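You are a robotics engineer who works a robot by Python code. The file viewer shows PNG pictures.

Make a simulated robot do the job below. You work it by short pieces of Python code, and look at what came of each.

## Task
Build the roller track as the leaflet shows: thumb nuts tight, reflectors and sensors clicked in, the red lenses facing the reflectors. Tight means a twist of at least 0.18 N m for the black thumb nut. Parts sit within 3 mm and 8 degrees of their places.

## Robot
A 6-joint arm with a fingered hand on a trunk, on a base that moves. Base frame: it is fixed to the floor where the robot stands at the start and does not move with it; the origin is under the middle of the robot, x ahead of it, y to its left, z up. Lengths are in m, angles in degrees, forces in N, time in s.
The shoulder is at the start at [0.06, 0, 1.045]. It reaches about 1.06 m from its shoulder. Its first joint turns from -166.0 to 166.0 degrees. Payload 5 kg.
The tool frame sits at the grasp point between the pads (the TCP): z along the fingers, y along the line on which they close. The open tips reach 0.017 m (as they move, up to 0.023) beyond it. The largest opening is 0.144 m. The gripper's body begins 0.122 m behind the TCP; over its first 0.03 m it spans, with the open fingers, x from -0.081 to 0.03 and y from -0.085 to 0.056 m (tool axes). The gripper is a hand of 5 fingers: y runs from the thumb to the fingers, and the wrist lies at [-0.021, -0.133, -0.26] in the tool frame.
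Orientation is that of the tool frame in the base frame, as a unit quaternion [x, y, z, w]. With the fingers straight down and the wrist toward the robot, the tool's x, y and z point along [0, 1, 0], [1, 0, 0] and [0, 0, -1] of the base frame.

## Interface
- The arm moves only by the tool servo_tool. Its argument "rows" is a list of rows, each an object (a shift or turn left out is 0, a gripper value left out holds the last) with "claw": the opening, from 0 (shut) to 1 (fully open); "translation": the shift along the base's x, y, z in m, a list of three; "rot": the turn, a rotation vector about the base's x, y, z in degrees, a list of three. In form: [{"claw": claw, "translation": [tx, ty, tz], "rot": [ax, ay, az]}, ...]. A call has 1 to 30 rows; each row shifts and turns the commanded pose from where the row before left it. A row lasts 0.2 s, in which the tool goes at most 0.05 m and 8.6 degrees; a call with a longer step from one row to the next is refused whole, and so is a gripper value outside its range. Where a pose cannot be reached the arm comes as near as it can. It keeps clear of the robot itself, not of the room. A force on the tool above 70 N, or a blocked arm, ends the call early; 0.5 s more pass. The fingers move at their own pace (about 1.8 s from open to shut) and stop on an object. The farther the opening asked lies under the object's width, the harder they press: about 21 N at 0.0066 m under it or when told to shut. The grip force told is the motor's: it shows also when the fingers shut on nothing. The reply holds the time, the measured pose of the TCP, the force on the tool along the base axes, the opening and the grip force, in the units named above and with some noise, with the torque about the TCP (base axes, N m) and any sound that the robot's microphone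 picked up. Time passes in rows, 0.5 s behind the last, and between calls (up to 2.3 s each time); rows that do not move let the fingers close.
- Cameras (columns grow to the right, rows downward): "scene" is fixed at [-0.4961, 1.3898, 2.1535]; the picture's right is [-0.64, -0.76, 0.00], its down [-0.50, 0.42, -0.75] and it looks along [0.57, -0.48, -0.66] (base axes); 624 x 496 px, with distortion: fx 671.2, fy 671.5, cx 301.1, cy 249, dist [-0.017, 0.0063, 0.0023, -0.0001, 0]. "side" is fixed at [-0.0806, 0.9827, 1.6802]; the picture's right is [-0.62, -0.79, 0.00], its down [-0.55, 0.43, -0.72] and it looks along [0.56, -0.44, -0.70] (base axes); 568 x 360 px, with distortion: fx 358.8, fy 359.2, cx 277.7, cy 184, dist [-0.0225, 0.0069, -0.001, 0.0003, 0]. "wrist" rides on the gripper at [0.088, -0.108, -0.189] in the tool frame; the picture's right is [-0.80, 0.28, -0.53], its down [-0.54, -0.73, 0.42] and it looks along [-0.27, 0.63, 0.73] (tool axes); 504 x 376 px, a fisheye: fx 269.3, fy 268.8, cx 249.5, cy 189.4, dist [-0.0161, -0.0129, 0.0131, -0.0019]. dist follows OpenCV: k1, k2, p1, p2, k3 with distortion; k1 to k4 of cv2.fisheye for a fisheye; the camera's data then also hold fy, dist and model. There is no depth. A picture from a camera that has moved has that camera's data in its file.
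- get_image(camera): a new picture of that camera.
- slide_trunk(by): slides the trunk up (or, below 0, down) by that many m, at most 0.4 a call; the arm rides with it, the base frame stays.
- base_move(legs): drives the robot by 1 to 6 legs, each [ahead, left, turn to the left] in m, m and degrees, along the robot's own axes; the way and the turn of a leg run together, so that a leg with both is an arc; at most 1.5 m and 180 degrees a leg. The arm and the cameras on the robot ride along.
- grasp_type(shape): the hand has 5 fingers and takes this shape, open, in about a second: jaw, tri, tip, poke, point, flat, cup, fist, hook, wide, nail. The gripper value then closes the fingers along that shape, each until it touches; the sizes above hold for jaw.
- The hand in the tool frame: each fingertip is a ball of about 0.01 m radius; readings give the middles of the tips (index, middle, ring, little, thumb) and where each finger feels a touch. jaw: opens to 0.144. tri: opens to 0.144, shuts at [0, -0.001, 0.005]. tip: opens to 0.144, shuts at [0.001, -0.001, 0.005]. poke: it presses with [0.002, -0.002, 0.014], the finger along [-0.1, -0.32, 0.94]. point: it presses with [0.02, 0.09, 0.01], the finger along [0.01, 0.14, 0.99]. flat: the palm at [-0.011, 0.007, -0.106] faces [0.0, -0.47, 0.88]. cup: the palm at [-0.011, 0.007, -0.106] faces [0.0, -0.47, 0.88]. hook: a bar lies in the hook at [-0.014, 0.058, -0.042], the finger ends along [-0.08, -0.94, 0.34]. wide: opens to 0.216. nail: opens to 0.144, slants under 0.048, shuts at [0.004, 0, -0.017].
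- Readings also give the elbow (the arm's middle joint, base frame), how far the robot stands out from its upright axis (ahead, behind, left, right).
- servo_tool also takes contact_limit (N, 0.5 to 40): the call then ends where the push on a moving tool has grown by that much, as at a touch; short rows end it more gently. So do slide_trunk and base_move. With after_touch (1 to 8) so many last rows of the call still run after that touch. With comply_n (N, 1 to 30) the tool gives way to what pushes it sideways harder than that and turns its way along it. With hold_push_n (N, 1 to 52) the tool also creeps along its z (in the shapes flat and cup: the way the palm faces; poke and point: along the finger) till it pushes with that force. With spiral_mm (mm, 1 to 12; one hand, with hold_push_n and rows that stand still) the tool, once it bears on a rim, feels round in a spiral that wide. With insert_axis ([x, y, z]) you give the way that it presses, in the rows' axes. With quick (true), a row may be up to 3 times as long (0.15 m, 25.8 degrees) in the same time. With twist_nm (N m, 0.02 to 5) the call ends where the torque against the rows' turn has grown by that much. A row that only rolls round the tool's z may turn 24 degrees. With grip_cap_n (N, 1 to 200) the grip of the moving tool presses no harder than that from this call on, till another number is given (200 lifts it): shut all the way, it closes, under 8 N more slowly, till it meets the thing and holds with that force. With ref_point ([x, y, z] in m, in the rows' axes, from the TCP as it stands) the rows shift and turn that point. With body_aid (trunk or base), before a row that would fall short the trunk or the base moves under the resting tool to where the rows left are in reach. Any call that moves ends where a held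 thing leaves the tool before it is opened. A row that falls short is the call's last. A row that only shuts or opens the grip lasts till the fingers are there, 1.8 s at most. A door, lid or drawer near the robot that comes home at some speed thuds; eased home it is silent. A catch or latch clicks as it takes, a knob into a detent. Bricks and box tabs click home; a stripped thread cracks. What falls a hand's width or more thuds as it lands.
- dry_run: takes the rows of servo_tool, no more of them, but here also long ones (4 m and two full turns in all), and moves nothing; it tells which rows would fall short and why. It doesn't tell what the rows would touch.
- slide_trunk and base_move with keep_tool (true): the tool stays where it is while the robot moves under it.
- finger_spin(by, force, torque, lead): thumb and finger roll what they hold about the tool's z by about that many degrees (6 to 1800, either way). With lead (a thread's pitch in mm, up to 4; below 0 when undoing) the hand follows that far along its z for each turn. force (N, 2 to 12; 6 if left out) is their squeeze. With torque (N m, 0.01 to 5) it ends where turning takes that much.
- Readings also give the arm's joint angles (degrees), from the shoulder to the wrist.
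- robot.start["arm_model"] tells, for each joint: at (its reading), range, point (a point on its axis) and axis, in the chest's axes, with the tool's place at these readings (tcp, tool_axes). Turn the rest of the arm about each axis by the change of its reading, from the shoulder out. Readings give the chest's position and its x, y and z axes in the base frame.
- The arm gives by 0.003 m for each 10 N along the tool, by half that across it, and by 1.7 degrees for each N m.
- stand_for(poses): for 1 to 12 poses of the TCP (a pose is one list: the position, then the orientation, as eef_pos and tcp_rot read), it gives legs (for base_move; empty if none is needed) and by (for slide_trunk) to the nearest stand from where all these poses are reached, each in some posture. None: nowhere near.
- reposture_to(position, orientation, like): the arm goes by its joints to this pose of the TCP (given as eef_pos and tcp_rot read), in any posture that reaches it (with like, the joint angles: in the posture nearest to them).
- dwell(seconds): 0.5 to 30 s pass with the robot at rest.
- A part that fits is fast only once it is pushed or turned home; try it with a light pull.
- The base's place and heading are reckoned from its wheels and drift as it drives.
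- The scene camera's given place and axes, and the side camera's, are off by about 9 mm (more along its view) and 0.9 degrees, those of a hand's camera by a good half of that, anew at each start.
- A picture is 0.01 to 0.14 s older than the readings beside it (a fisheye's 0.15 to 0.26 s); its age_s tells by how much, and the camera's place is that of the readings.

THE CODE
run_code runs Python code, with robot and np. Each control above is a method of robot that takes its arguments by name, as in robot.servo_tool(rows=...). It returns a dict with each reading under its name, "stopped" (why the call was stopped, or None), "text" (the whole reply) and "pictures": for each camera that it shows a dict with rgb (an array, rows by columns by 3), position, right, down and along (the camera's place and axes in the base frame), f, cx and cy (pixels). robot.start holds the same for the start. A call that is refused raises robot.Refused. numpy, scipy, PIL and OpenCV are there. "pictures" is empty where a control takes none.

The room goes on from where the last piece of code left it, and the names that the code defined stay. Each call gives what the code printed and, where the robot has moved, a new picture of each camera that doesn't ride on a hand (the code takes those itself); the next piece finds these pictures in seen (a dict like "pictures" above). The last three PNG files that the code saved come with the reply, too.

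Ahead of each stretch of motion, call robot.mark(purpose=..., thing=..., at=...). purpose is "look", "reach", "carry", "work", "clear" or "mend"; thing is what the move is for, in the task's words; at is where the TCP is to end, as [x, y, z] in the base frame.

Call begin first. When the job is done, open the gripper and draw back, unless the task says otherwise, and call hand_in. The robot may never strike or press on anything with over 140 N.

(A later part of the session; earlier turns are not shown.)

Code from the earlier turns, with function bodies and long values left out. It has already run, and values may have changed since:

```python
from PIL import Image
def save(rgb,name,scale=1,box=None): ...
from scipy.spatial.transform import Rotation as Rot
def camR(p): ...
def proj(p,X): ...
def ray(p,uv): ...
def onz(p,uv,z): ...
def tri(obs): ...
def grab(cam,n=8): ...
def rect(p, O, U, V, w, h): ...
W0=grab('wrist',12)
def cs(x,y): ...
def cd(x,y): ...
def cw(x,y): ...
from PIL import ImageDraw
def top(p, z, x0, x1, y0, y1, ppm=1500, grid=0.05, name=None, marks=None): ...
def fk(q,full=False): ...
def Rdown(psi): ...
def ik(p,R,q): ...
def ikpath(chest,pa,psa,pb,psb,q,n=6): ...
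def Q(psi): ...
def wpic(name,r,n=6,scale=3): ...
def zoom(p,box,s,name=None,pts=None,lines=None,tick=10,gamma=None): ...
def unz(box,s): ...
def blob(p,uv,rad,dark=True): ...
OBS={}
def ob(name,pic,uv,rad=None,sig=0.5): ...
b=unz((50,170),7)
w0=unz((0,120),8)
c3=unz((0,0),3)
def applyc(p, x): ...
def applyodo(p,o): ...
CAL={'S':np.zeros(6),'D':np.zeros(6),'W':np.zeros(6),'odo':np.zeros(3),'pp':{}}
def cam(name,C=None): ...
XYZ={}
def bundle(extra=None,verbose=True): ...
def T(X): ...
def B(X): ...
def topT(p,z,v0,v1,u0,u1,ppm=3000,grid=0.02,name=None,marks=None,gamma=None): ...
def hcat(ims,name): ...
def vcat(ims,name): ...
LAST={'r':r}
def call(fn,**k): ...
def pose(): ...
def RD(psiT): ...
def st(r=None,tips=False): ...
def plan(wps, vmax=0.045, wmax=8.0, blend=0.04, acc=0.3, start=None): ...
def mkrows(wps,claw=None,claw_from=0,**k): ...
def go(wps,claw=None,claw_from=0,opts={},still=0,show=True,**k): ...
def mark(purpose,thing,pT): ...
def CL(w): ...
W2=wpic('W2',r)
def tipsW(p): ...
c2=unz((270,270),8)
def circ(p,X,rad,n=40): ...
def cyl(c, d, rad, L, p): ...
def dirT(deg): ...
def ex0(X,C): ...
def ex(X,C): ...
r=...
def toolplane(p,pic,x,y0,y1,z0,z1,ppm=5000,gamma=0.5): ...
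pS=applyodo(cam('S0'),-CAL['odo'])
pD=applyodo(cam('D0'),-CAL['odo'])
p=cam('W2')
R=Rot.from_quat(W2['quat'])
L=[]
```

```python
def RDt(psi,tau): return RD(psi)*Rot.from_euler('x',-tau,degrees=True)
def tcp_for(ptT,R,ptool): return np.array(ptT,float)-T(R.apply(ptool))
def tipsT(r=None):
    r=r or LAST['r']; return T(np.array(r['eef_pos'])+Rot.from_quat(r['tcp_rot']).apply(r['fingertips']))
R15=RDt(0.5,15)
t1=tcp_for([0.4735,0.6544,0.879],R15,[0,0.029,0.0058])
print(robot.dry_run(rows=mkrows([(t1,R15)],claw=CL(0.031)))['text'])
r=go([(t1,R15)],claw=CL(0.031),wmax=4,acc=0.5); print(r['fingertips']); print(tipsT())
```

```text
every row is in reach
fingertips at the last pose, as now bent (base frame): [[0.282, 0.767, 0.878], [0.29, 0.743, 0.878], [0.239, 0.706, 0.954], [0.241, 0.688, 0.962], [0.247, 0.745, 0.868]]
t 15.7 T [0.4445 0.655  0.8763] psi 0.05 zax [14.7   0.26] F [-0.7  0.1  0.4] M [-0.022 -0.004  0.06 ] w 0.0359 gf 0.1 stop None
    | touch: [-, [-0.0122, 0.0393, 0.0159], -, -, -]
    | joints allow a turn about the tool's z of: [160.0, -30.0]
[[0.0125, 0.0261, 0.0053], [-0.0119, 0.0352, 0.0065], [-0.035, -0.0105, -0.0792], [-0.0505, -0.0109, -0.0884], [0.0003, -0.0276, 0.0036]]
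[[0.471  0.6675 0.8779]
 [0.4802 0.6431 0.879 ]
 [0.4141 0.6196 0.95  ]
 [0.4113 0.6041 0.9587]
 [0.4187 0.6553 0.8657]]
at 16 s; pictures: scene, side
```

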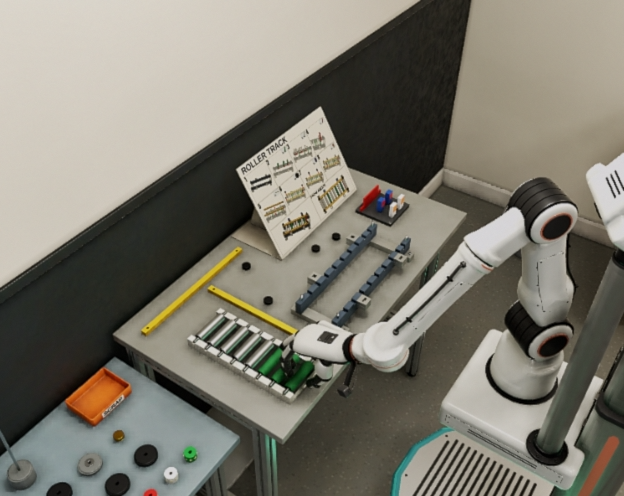

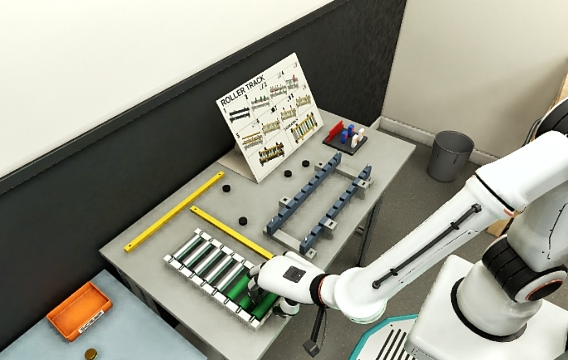

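```python
W6=wpic('W6',r)
p=cam('W6'); L=[]
for i in range(3): L+=cyl(np.array([0.4526,0.6544,0.864])+dirT(.5)*0.04*i,dirT(90.5),0.012,0.09,p)
zoom(p,(150,120,340,310),7,'W6.png',lines=L+[circ(p,X,0.009) for X in tipsW(W6)[[0,1,4]]],pts=[XYZ['rNL'],XYZ['rNR']],gamma=0.7)
print(r['text'])
```

```text
t: 15.7
eef_pos: [0.2598, 0.7477, 0.8763]
tcp_rot: [0.603, 0.787, 0.104, 0.077]
contact_force: [-0.7, -0.1, 0.4]
torque: [-0.02, -0.01, 0.06]
grip_width: 0.0359
grasp_force: 0.1
shape: tri
fingertips: [[0.0125, 0.0261, 0.0053], [-0.0119, 0.0352, 0.0065], [-0.035, -0.0105, -0.0792], [-0.0505, -0.0109, -0.0884], [0.0003, -0.0276, 0.0036]]
touch: [-, [-0.0122, 0.0393, 0.0159], -, -, -]
joint angles: [-51.5, 7.3, 0.0, 134.1, -101.8, 43.7, 116.7]
elbow: [-0.0382, 0.4095, 1.3885]
joints allow a turn about the tool's z of: [160.0, -30.0]
trunk travel left (down, up): [-0.454, 0.136]
robot x, y, heading: [-0.1271, 0.3217, 14.6]
stands out: [0.56, 0.319, 0.417, 0.319]
chest position: [-0.1316, 0.3212, 1.0458]
chest axes: [[0.967, 0.2546, -0.0003], [-0.2546, 0.967, -0.0012], [0.0, 0.0013, 1.0]]
at 16 s; pictures: W6.png
```

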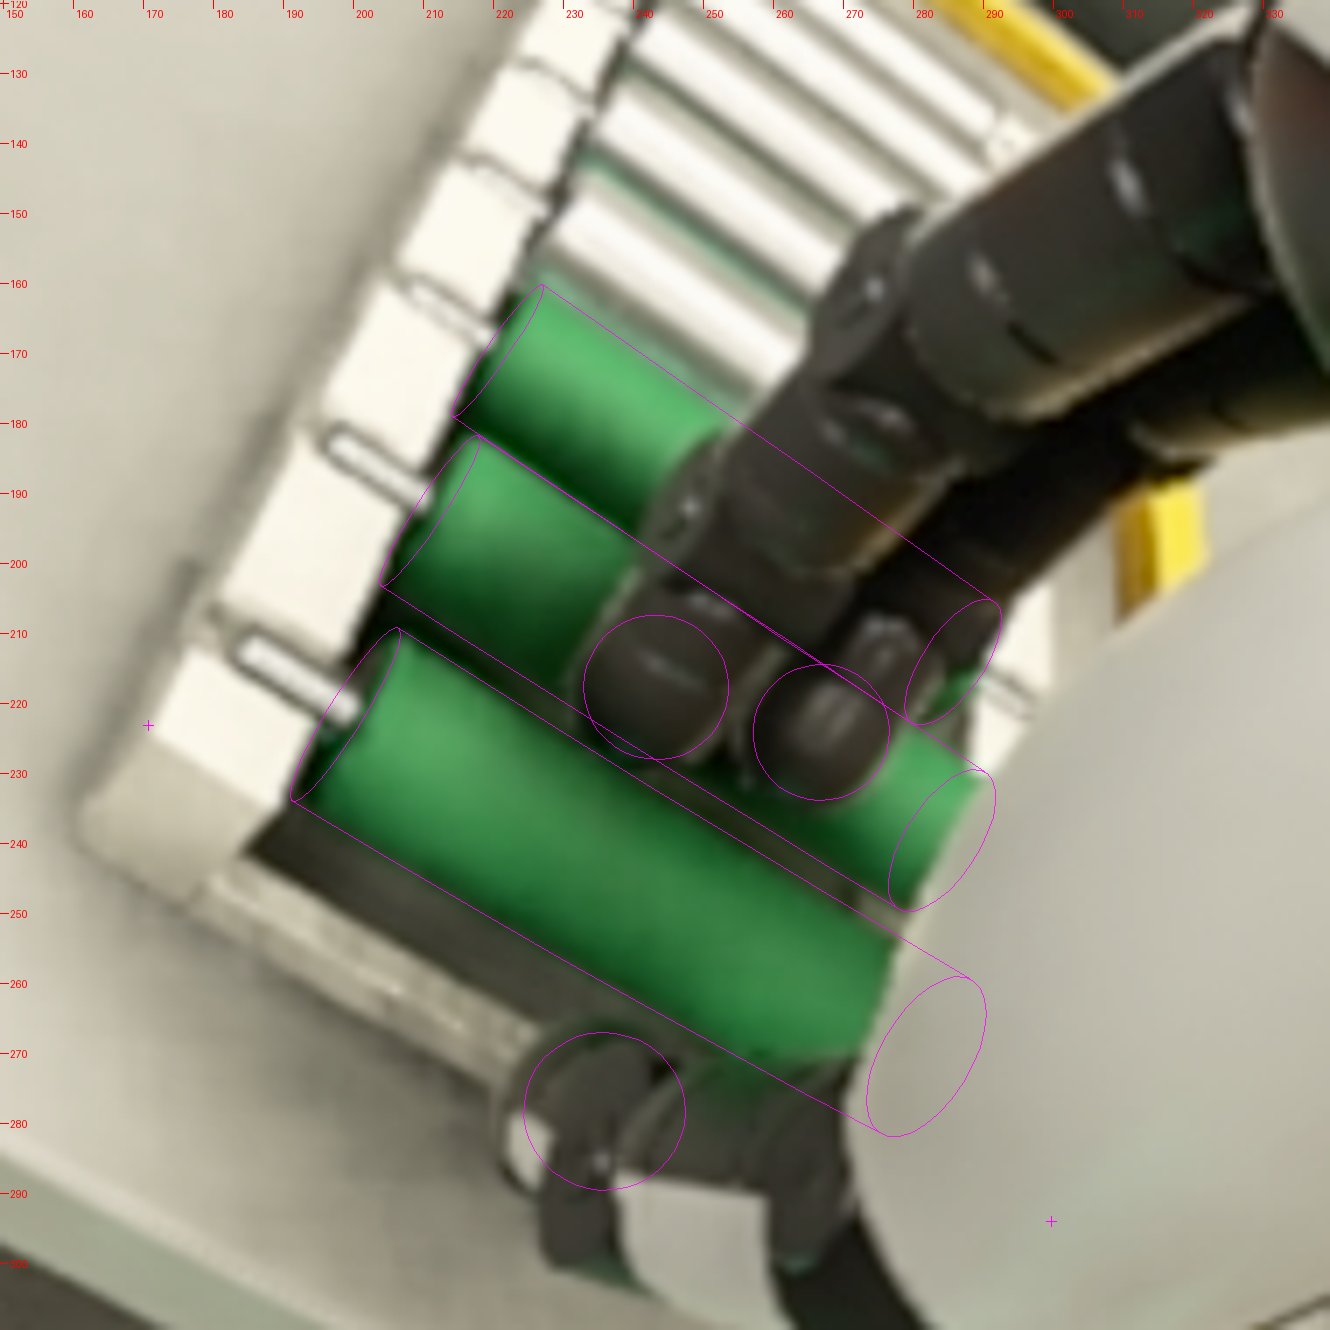

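```python
p0=T(pose()[0])
r=go([(p0+[-0.002,-0.0005,0.0012],R15)],claw=CL(0.027),still=2); print(r['fingertips']); print(tipsT()[[0,1,4]])
tp=np.array(r['fingertips'])
if abs(tp[0,1]-tp[1,1])<0.003:
    yb=(tp[0,1]+tp[1,1])/2
    t1=tcp_for([0.4732,0.6544,0.874],R15,[0,yb,0.0058]); t2=tcp_for([0.4722,0.6544,0.868],R15,[0,yb,0.0058])
    r=go([(t1,R15),(t2,R15)],vmax=0.002,acc=1,blend=0.001,opts=dict(contact_limit=4)); print(r['fingertips']); print(tipsT()[[0,1,4]])
```

```text
t 17.0 T [0.4427 0.6547 0.8773] psi 0.47 zax [14.71  0.32] F [0.7 1.2 1. ] M [-0.008 -0.029  0.   ] w 0.0297 gf 5.3 stop None
    | mean force: [0.31, 0.18, 0.83]
    | touch: [[0.012, 0.0166, 0.01], -, -, -, -]
    | joints allow a turn about the tool's z of: [160.0, -30.0]
[[0.0112, 0.0227, 0.0057], [-0.0117, 0.0246, 0.0043], [-0.0349, -0.0098, -0.0838], [-0.052, -0.0118, -0.0931], [0.0002, -0.0201, 0.0029]]
[[0.466  0.6661 0.8777]
 [0.4677 0.6432 0.8794]
 [0.4241 0.6548 0.8693]]
t 18.8 T [0.4486 0.6543 0.8682] psi 0.78 zax [15.13 -0.03] F [ 1.7 -0.1  3.3] M [-0.014 -0.131  0.04 ] w 0.0282 gf 0.1 stop None
    | touch: [[0.0119, 0.0156, 0.0079], [-0.0119, 0.0281, 0.0085], -, -, -]
    | joints allow a turn about the tool's z of: [160.0, -30.0]
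[[0.0118, 0.0249, 0.0059], [-0.012, 0.0243, 0.0062], [-0.035, -0.01, -0.0795], [-0.0525, -0.0113, -0.0884], [-0.0008, -0.0247, 0.0033]]
[[0.4741 0.6664 0.869 ]
 [0.4739 0.6426 0.8687]
 [0.4257 0.6532 0.8585]]
at 19 s; pictures: scene, side
```

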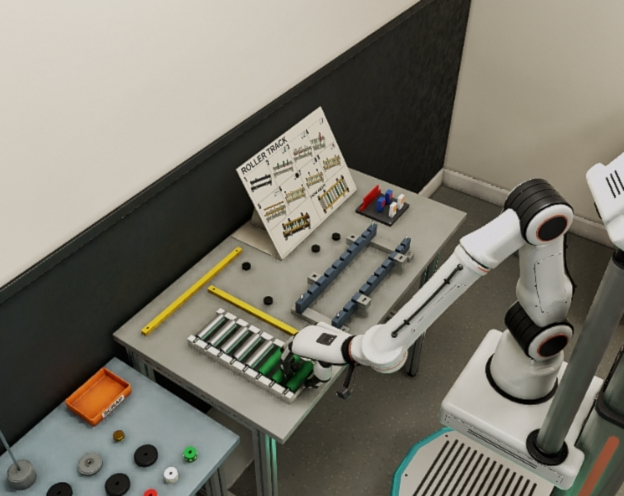

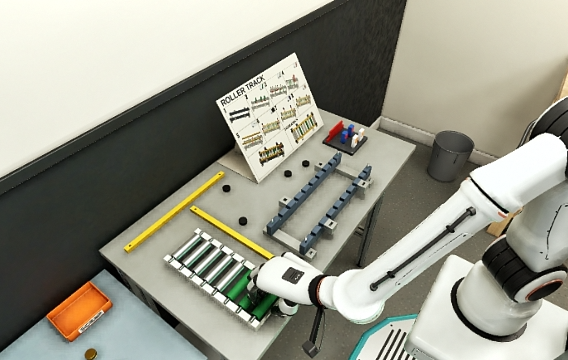

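```python
mark('reach','green roller',T(pose()[0]))
r=call('servo_tool',rows=[{'claw':0.0}],grip_cap_n=14); st(tips=True); print(tipsT()[[0,1,4]])
```

```text
t 20.4 T [0.4471 0.6549 0.8685] psi 0.96 zax [15.05 -0.08] F [1.2 0.4 2.9] M [-0.026 -0.097 -0.06 ] w 0.0208 gf 13.8 stop None
    | mean force: [1.29, 0.27, 3.32]
    | touch: [[0.0117, 0.0158, 0.007], [-0.0135, 0.0205, 0.0072], -, -, [-0.0002, -0.0079, 0.0053]]
    | joints allow a turn about the tool's z of: [160.0, -30.0]
    tips [[0.0118, 0.0225, 0.0055], [-0.0131, 0.0227, 0.0052], [-0.0353, -0.01, -0.0847], [-0.0504, -0.0104, -0.094], [-0.0005, -0.0164, 0.0041]] q [-51.0, 8.6, 0.0, 134.1, -104.3, 43.5, 118.5]
[[0.4701 0.667  0.869 ]
 [0.4706 0.6421 0.8695]
 [0.4324 0.6541 0.8602]]
at 20 s; pictures: scene, side
```

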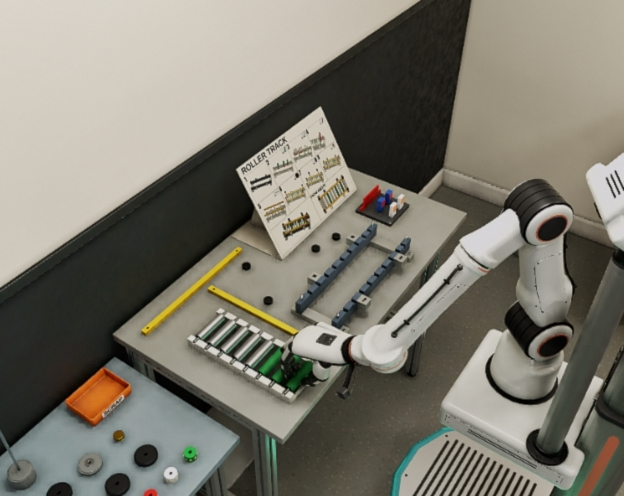

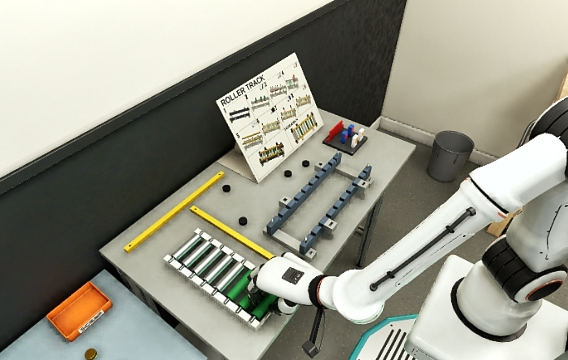

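```python
Rp=RDt(-89.6,10)
def slot(i):
    u=0.3752+0.02-(i-2)*0.04
    return np.array([0.520+(0.375-u)*0.0058,u,0.9029])
inh=np.array([0,0.0035,0.008])
tgt=tcp_for(slot(3)+[0,0,0.045],Rp,inh)
p0=T(pose()[0]); Rc=pose()[1]
mark('carry','green roller',tcp_for(slot(3)-[0,0,0.008],Rp,inh))
r=go([(p0+[0,0,0.03],Rc)],vmax=0.012,acc=0.4); print(r['fingertips'])
if r['grasp_force']>8:
    wps=[(p0+[0.01,-0.02,0.115],RDt(-15,14)),(tgt+[0,0.03,0.03],RDt(-85,10)),(tgt,Rp)]
    print(robot.dry_run(rows=mkrows(wps))['text'])
    r=go(wps); print(r['fingertips'],r['joint angles'])
    W7=wpic('W7',r)
```

```text
t 21.9 T [0.4484 0.6541 0.8986] psi 0.86 zax [14.88 -0.07] F [ 0.1  0.2 -1.6] M [0.005 0.019 0.   ] w 0.0209 gf 13.8 stop None
    | touch: [[0.0142, 0.0145, 0.0058], [-0.0125, 0.0144, 0.0069], -, -, [-0.0002, -0.0074, 0.0051]]
    | joints allow a turn about the tool's z of: [170.0, -30.0]
[[0.0116, 0.0234, 0.0058], [-0.0118, 0.023, 0.0057], [-0.0353, -0.0063, -0.0914], [-0.052, -0.0083, -0.0999], [-0.0001, -0.017, 0.0035]]
every row is in reach
fingertips at the last pose, as now bent (base frame): [[0.426, 0.463, 0.954], [0.403, 0.456, 0.953], [0.368, 0.495, 1.044], [0.351, 0.493, 1.051], [0.404, 0.498, 0.948]]
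t 25.4 T [0.5199 0.3605 0.955 ] psi -89.55 zax [  0.2  -10.15] F [ 0.1 -0.8 -1.5] M [ 0.012  0.007 -0.01 ] w 0.0211 gf 13.7 stop None
    | touch: [[0.0131, 0.0167, 0.0064], [-0.0127, 0.0145, 0.006], -, -, [0.0011, -0.0078, 0.0052]]
    | joints allow a turn about the tool's z of: [120.0, -90.0]
[[0.0131, 0.0235, 0.0054], [-0.0116, 0.0222, 0.0056], [-0.0358, -0.0046, -0.0927], [-0.052, -0.0083, -0.0999], [0.0005, -0.0173, 0.0042]] [-22.4, 17.9, 0.0, 103.5, -74.1, 99.6, 96.5]
at 25 s; pictures: scene, side, W7.png
```

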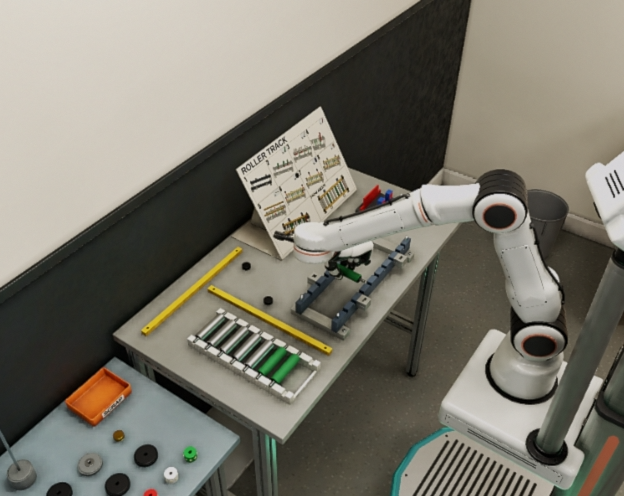

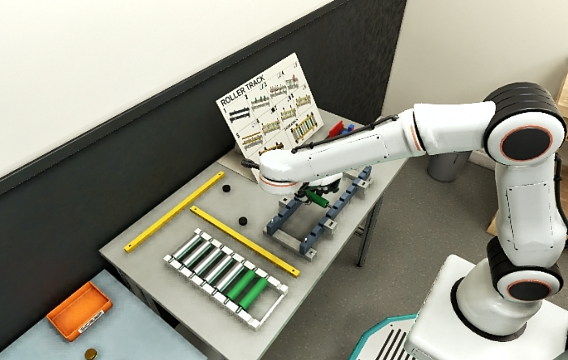

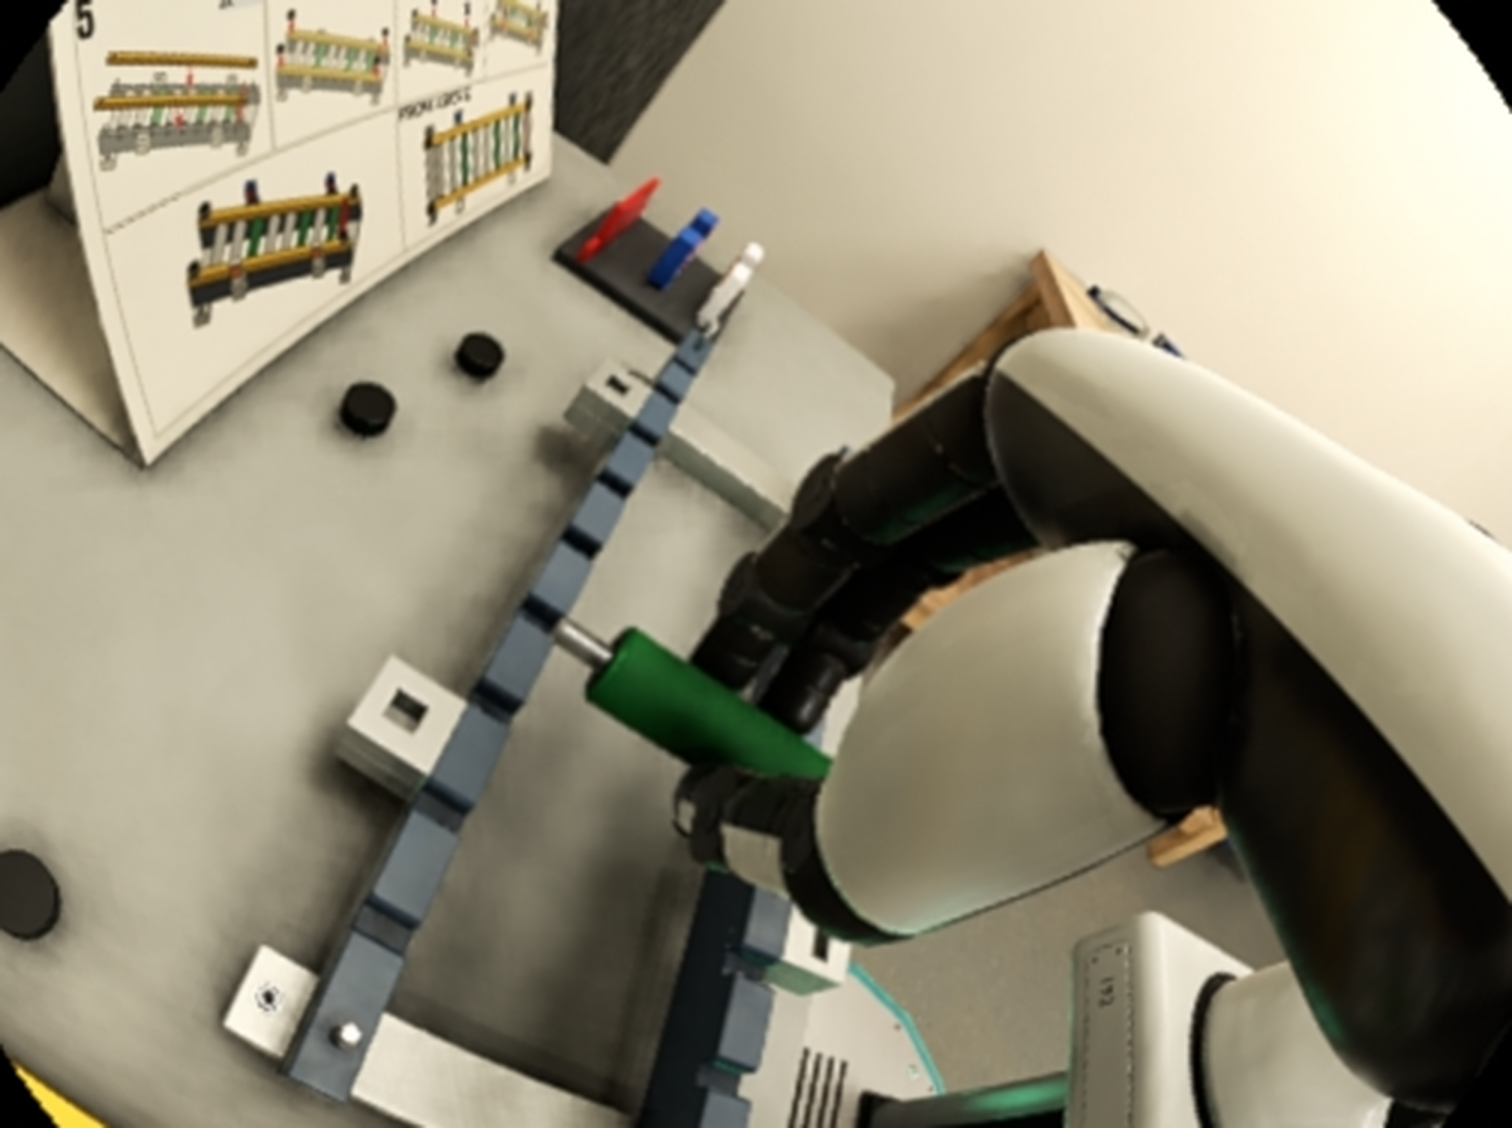

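```python
p=cam('W7')
zoom(p,(60,190,290,376),7,'a.png',pts=[XYZ[k] for k in ['sq1','stFL','sl1']],gamma=0.8)
zoom(p,(40,40,310,200),6,'b.png',pts=[XYZ[k] for k in ['sq2','stFR','nut1','nut2','lBL','lBR','tabR']],gamma=0.8)
TL,TR,BL,BR=[XYZ[k] for k in ['lTL','lTR','lBL','lBR']]
Image.fromarray(rect(p,TL+(BL-TL)*0.38,TR-TL,(BL-TL)*0.62,1600,720)).save('c.png')
```

```text
at 25 s; pictures: a.png, b.png, c.png
```

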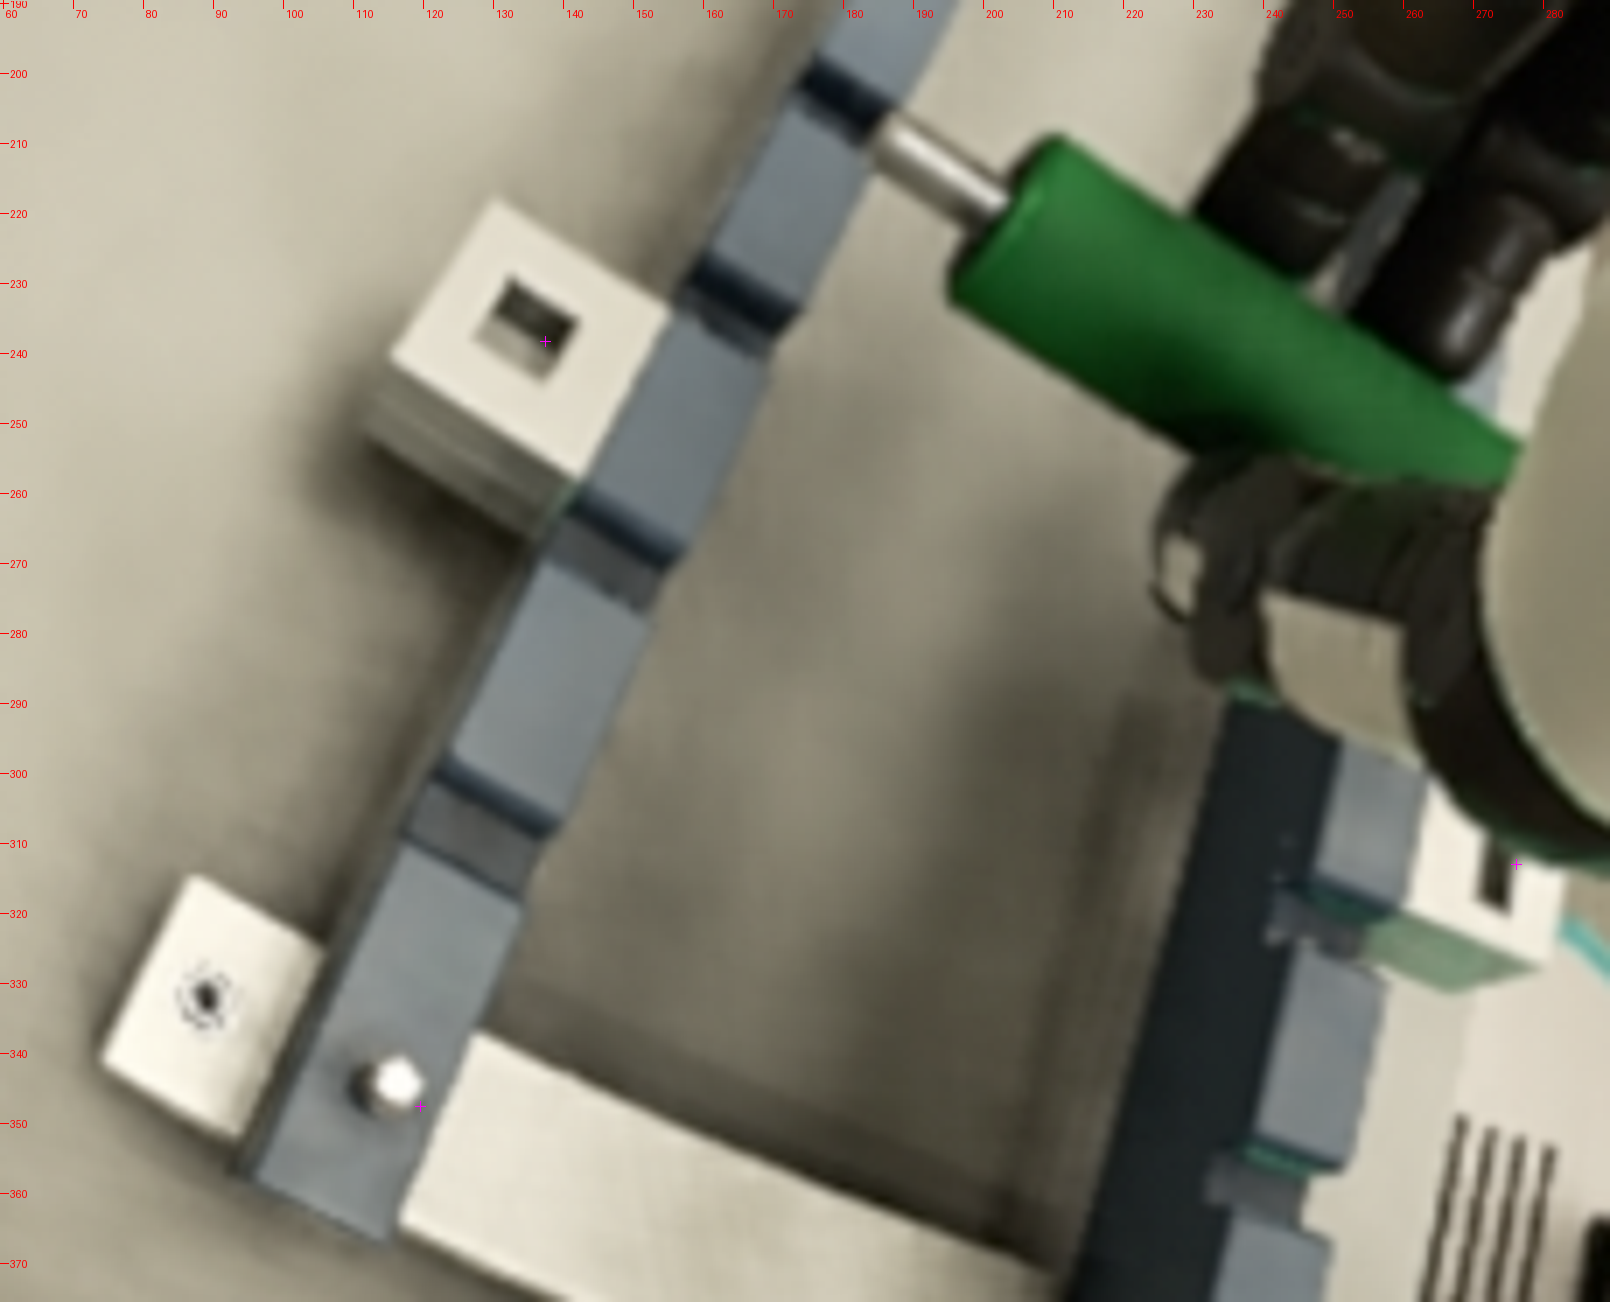

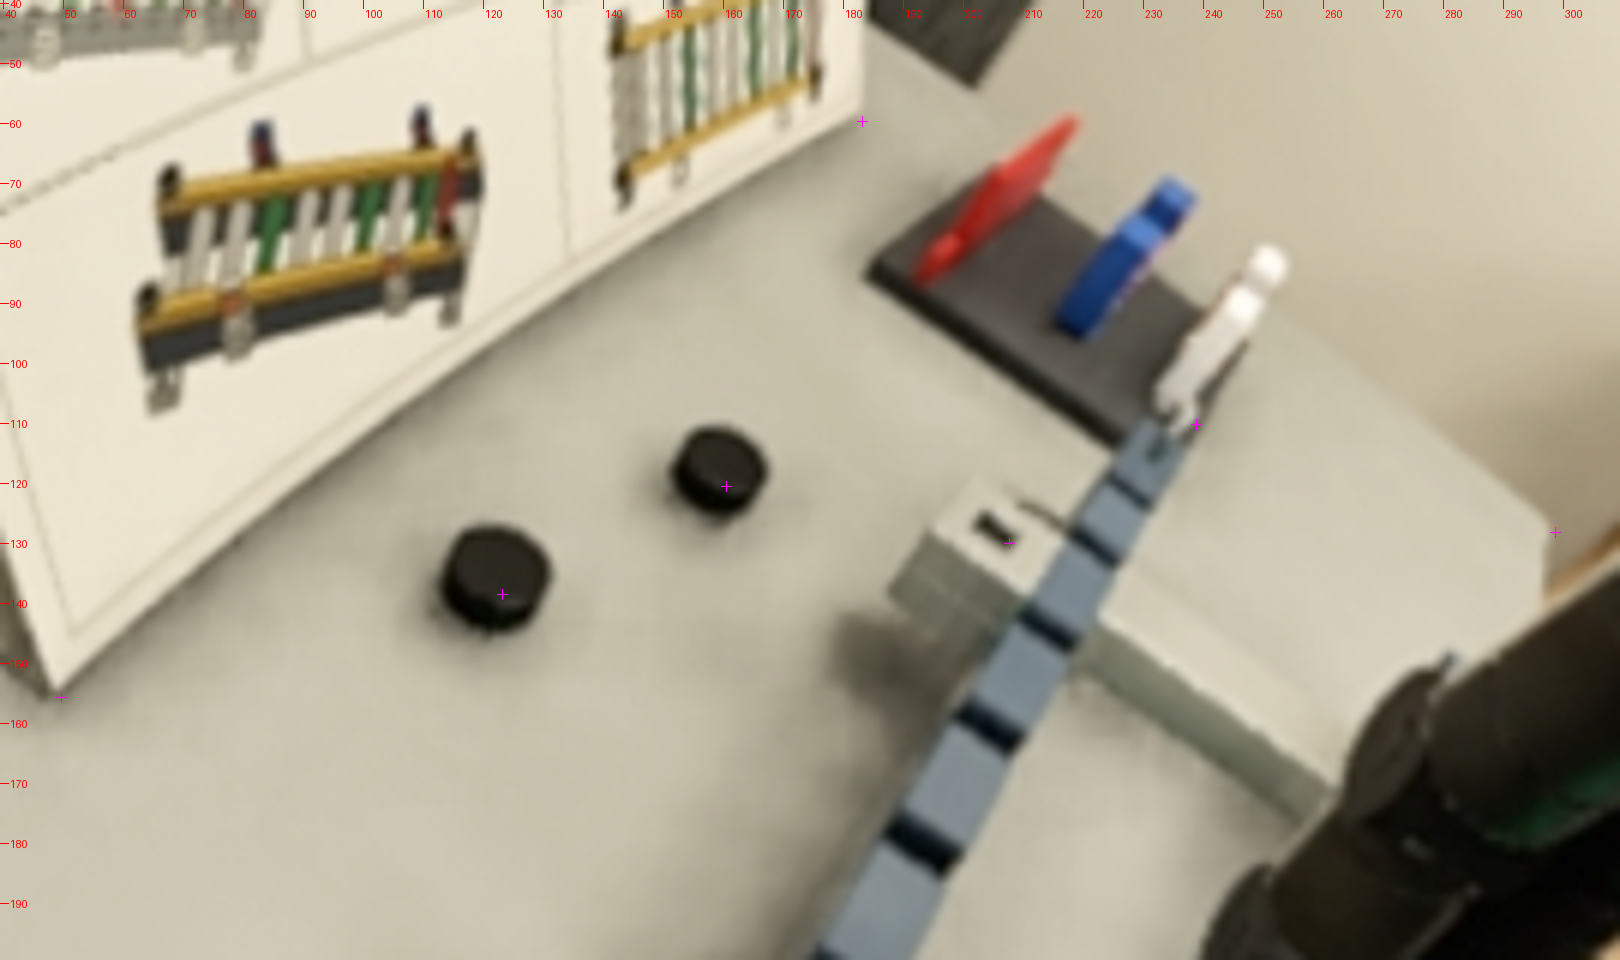

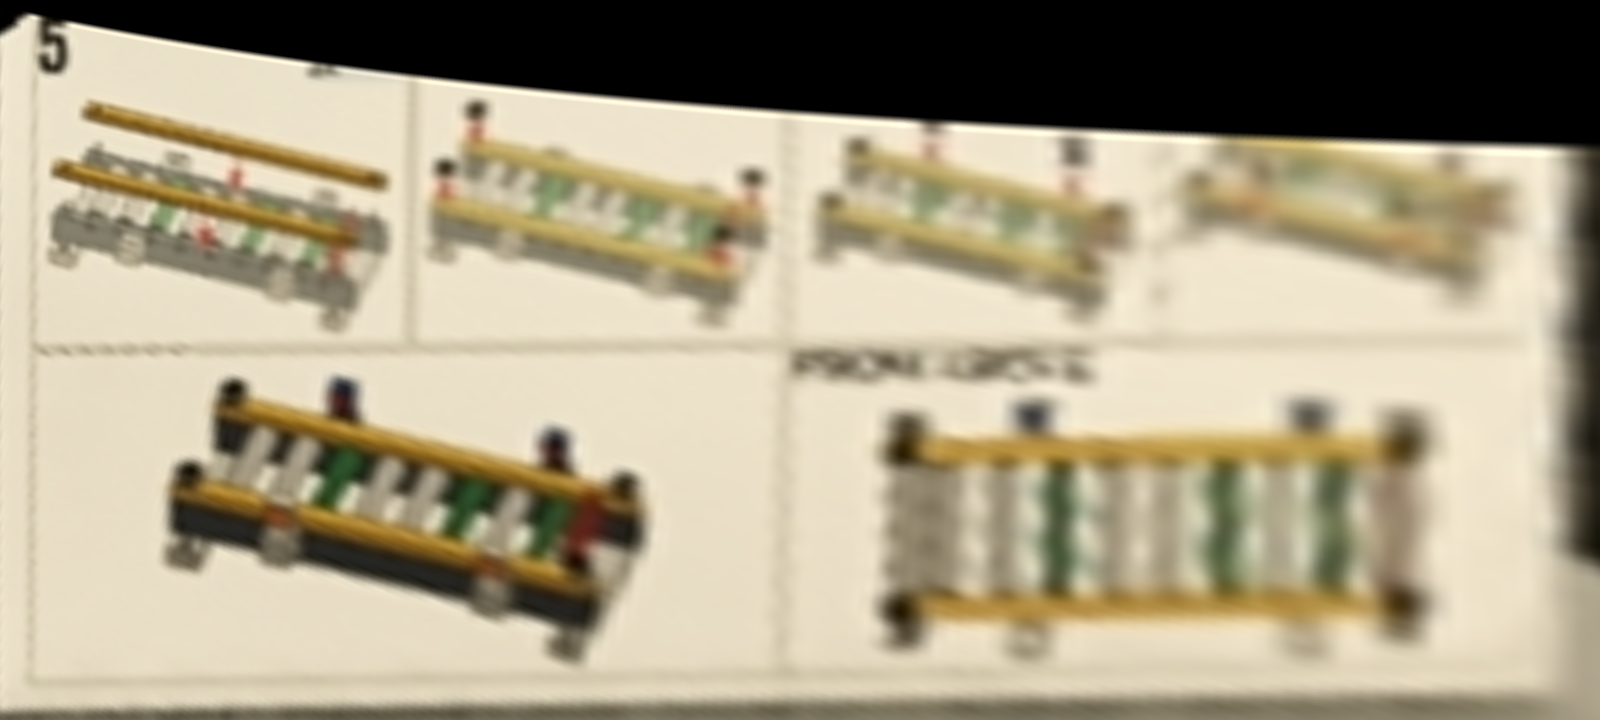

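```python
a7=unz((60,190),7); b7=unz((40,40),6)
ob('sq1','W7',a7(527,329),sig=.4); ob('sq1','W1',b(705,262),sig=.5)
ob('stFL','W7',a7(399,1082),sig=.4); ob('nut1','W7',b7(719,472),11); ob('nut2','W7',b7(496,580),12); ob('sq2','W7',b7(993,531),sig=.6)
ob('lBL','W7',b7(52,694),sig=.8); ob('lBR','W7',b7(862,108),sig=.8); ob('tabR','W7',b7(1546,520),sig=1); ob('stFR','W7',b7(1186,409),sig=1)
ob('k1a','W7',a7(389,355),sig=.4);ob('k1b','W7',a7(496,198),sig=.4);ob('k1a','W1',b(686,200));ob('k1b','W1',b(766,252))
ob('k1a','D0',cd(756,643),sig=.8);ob('k1b','D0',cd(776,624),sig=.8)
ob('k2a','W7',b7(928,525),sig=.6);ob('k2a','W1',b(1287,571),sig=.6);ob('k2a','W0',w0(22,288),sig=.6)
ob('k2b','W7',b7(975,478),sig=.8);ob('k2b','W1',b(1361,617),sig=.6);ob('k2b','W0',w0(100,328),sig=.6)
ob('k3a','W7',a7(1548,969),sig=.7);ob('k3a','W1',b(340,792),sig=.5);ob('k3a','W2',c2(547,645),sig=.6)
ob('scrNL','W1',b(120,581),2.2);ob('scrNL','W2',c2(172,484),sig=.8);ob('scrNL','W3',c3(1042,974),sig=.8)
def ex(X,C):
    q=T(X['rNL']); z=np.array([X[k][2] for k in ['k1a','k1b','k2a','k2b','k3a']])-X['sq1'][2]
    return np.array(ex0(X,C)+[(q[0]+0.0215-0.4526)/0.001,(q[2]-0.0038-0.8625)/0.001]+list(z/0.0004))
bundle(ex)
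```

```text
S [  4.6  -9.2 -20.1] [0.41 0.11 0.41]
D [ 1.9  0.7 -6.9] [ 0.09  0.23 -0.05]
W [-0.2  2.2 14. ] [-0.33  0.11  0.61]
W sd [0.5 0.5 0.8] [0.1  0.07 0.07] odo [ 0.0001 -0.0017  0.0043] cost 49.91723554844802
A1 [0.6492 0.9476 0.8537] T [0.8724 0.7472 0.8537] sd [1.2 1.  0.9] {}
A2 [0.746  0.5917 0.8538] T [0.8737 0.3784 0.8538] sd [1.2 1.  0.9] {}
B1 [0.6574 0.7339 0.8538] T [0.825  0.5387 0.8538] sd [0.9 0.9 0.9] {}
B2 [0.3026 0.6339 0.8538] T [0.4563 0.534  0.8538] sd [0.5 0.5 0.9] {}
nut4 [0.6801 0.6067 0.8481] T [0.8139 0.41   0.8481] sd [1.  0.9 0.9] {}
nut3 [0.5301 0.6422 0.8481] T [0.6783 0.4831 0.8481] sd [0.7 0.7 0.9] {}
nut2 [0.6102 0.4023 0.848 ] T [0.6935 0.2306 0.848 ] sd [0.7 0.8 0.9] {}
nut1 [0.6117 0.3196 0.8481] T [0.6736 0.1503 0.8481] sd [0.7 0.9 0.9] {}
sq1 [0.4832 0.5168 0.9004] T [0.6005 0.3741 0.9004] sd [0.5 0.6 0.7] {}
sq2 [0.5369 0.3241 0.9006] T [0.6025 0.1741 0.9006] sd [0.7 0.7 0.8] {}
lTR [0.8944 0.1431 1.1075] T [ 0.9009 -0.0933  1.1075] sd [3.1 2.1 2.3] {}
lBR [0.7502 0.1032 0.8478] T [ 0.7513 -0.0945  0.8478] sd [2.  2.1 2.3] {'S0': (0.0, -1.0), 'D0': (-0.5, -0.7), 'W0': (-0.4, 0.6)}
lTL [0.7851 0.5487 1.1063] T [0.9003 0.3268 1.1063] sd [2.7 1.6 1.9] {'W3': (0.1, 1.0)}
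lBL [0.6374 0.5076 0.8455] T [0.747  0.3254 0.8455] sd [2.7 1.7 3.7] {'S0': (0.1, 0.7), 'D0': (0.5, 0.4)}
tabR [ 0.4411 -0.0865  0.8391] T [ 0.4037 -0.1977  0.8391] sd [1.8 1.9 1.7] {'W7': (0.2, 0.8)}
tabFL [0.7009 1.0252 0.8391] T [0.9424 0.8088 0.8391] sd [2.4 1.6 1.7] {'S0': (-0.5, -0.6), 'D0': (-0.5, -0.4), 'W1': (-0.7, 0.3), 'W2': (-0.2, 0.8), 'W3': (-0.2, 0.6)}
stNL [0.327  0.5722 0.9179] T [0.464  0.4681 0.9179] sd [0.8 0.7 1. ] {'W1': (-0.8, 0.0), 'S0': (0.1, -0.9)}
stFL [0.4353 0.6014 0.918 ] T [0.5761 0.4682 0.918 ] sd [0.5 0.6 0.9] {}
stFR [0.5356 0.2466 0.918 ] T [0.5812 0.0996 0.918 ] sd [1.  0.9 1. ] {'S0': (-0.1, -0.9), 'D0': (-0.7, -1.3)}
stNR [0.426  0.2172 0.918 ] T [0.4677 0.0995 0.918 ] sd [1.1 1.  1. ] {'S0': (-0.1, -1.1)}
sl1 [0.3314 0.4738 0.9005] T [0.4428 0.3719 0.9005] sd [0.6 0.7 0.8] {'W1': (0.8, 0.1)}
sl2 [0.3851 0.2806 0.9005] T [0.4446 0.1713 0.9005] sd [0.8 1.1 0.8] {}
tabNL [0.1721 0.8752 0.8391] T [0.3927 0.8008 0.8391] sd [0.9 0.9 1.7] {'S0': (0.6, -1.0)}
rNL [0.2317 0.8058 0.8664] T [0.4323 0.7184 0.8664] sd [0.6 0.5 0.8] {}
rNR [0.2687 0.6798 0.8663] T [0.4355 0.5871 0.8663] sd [0.7 0.7 0.8] {'S0': (-0.0, -0.7)}
rFL [0.5427 0.8926 0.8663] T [0.7552 0.7217 0.8663] sd [1.3 1.  0.8] {}
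rFR [0.5764 0.7666 0.8664] T [0.7552 0.5913 0.8664] sd [1.4 1.4 0.8] {'S0': (-0.6, -0.2)}
k1a [0.492  0.5337 0.9003] T [0.6134 0.3882 0.9003] sd [0.5 0.7 0.8] {}
k1b [0.4987 0.5071 0.9005] T [0.613  0.3607 0.9005] sd [0.6 0.7 0.8] {'D0': (0.6, -0.6)}
k2a [0.546  0.3402 0.9003] T [0.6154 0.1873 0.9003] sd [0.9 1.1 0.8] {'W0': (-0.1, -0.7)}
k2b [0.5516 0.314  0.9004] T [0.6141 0.1605 0.9004] sd [1.  1.1 0.8] {}
k3a [0.3149 0.4844 0.9004] T [0.4296 0.3864 0.9004] sd [0.7 0.7 0.8] {}
scrNL [0.3113 0.5635 0.8622] T [0.4465 0.4637 0.8622] sd [0.6 0.6 1.2] {}
at 25 s; pictures: none, as the robot has not moved
```

```python
FR={'c':np.array([0.5218,0.2835,0.9004]),'yaw':0.55}   # frame centre (table axes), yaw
def F(a,b_,z=0): return FR['c']+a*dirT(FR['yaw'])+b_*dirT(FR['yaw']+90)+[0,0,z]
def slot(i): return F(0,0.15-(i-1)*0.04)
def frame_lines():
    L=[]
    edges=[0.196]+[x for i in range(8) for x in (0.15-0.04*i+0.0055,0.15-0.04*i-0.0055)]+[-0.158,-0.166,-0.196]
    for s in (1,-1):
        for k in range(0,len(edges),2):
            L.append(B([F(s*0.048,edges[k]),F(s*0.064,edges[k]),F(s*0.064,edges[k+1]),F(s*0.048,edges[k+1]),F(s*0.048,edges[k])]))
    return L
def held_cyl(pic,p,c,rad=0.012,L=0.09,d=(1,0,0)):
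    R=Rot.from_quat(pic['quat']); return cyl(T(pic['tcp']+R.apply(c)),T(R.apply(d)),rad,L,p)
p=cam('W7')
zoom(p,(80,150,290,376),7,'a.png',lines=frame_lines()+held_cyl(W7,p,[0,0.0035,0.007])+held_cyl(W7,p,[0,0.0035,0.007],0.003,0.124),gamma=0.8)
p=cam('W1')
zoom(p,(50,170,270,340),7,'b.png',lines=frame_lines())
p=cam('W7')
topT(p,0.9004,0.55,0.63,0.07,0.49,3800,grid=0.01,name='c.png')
```

```text
at 25 s; pictures: a.png, b.png, c.png
```

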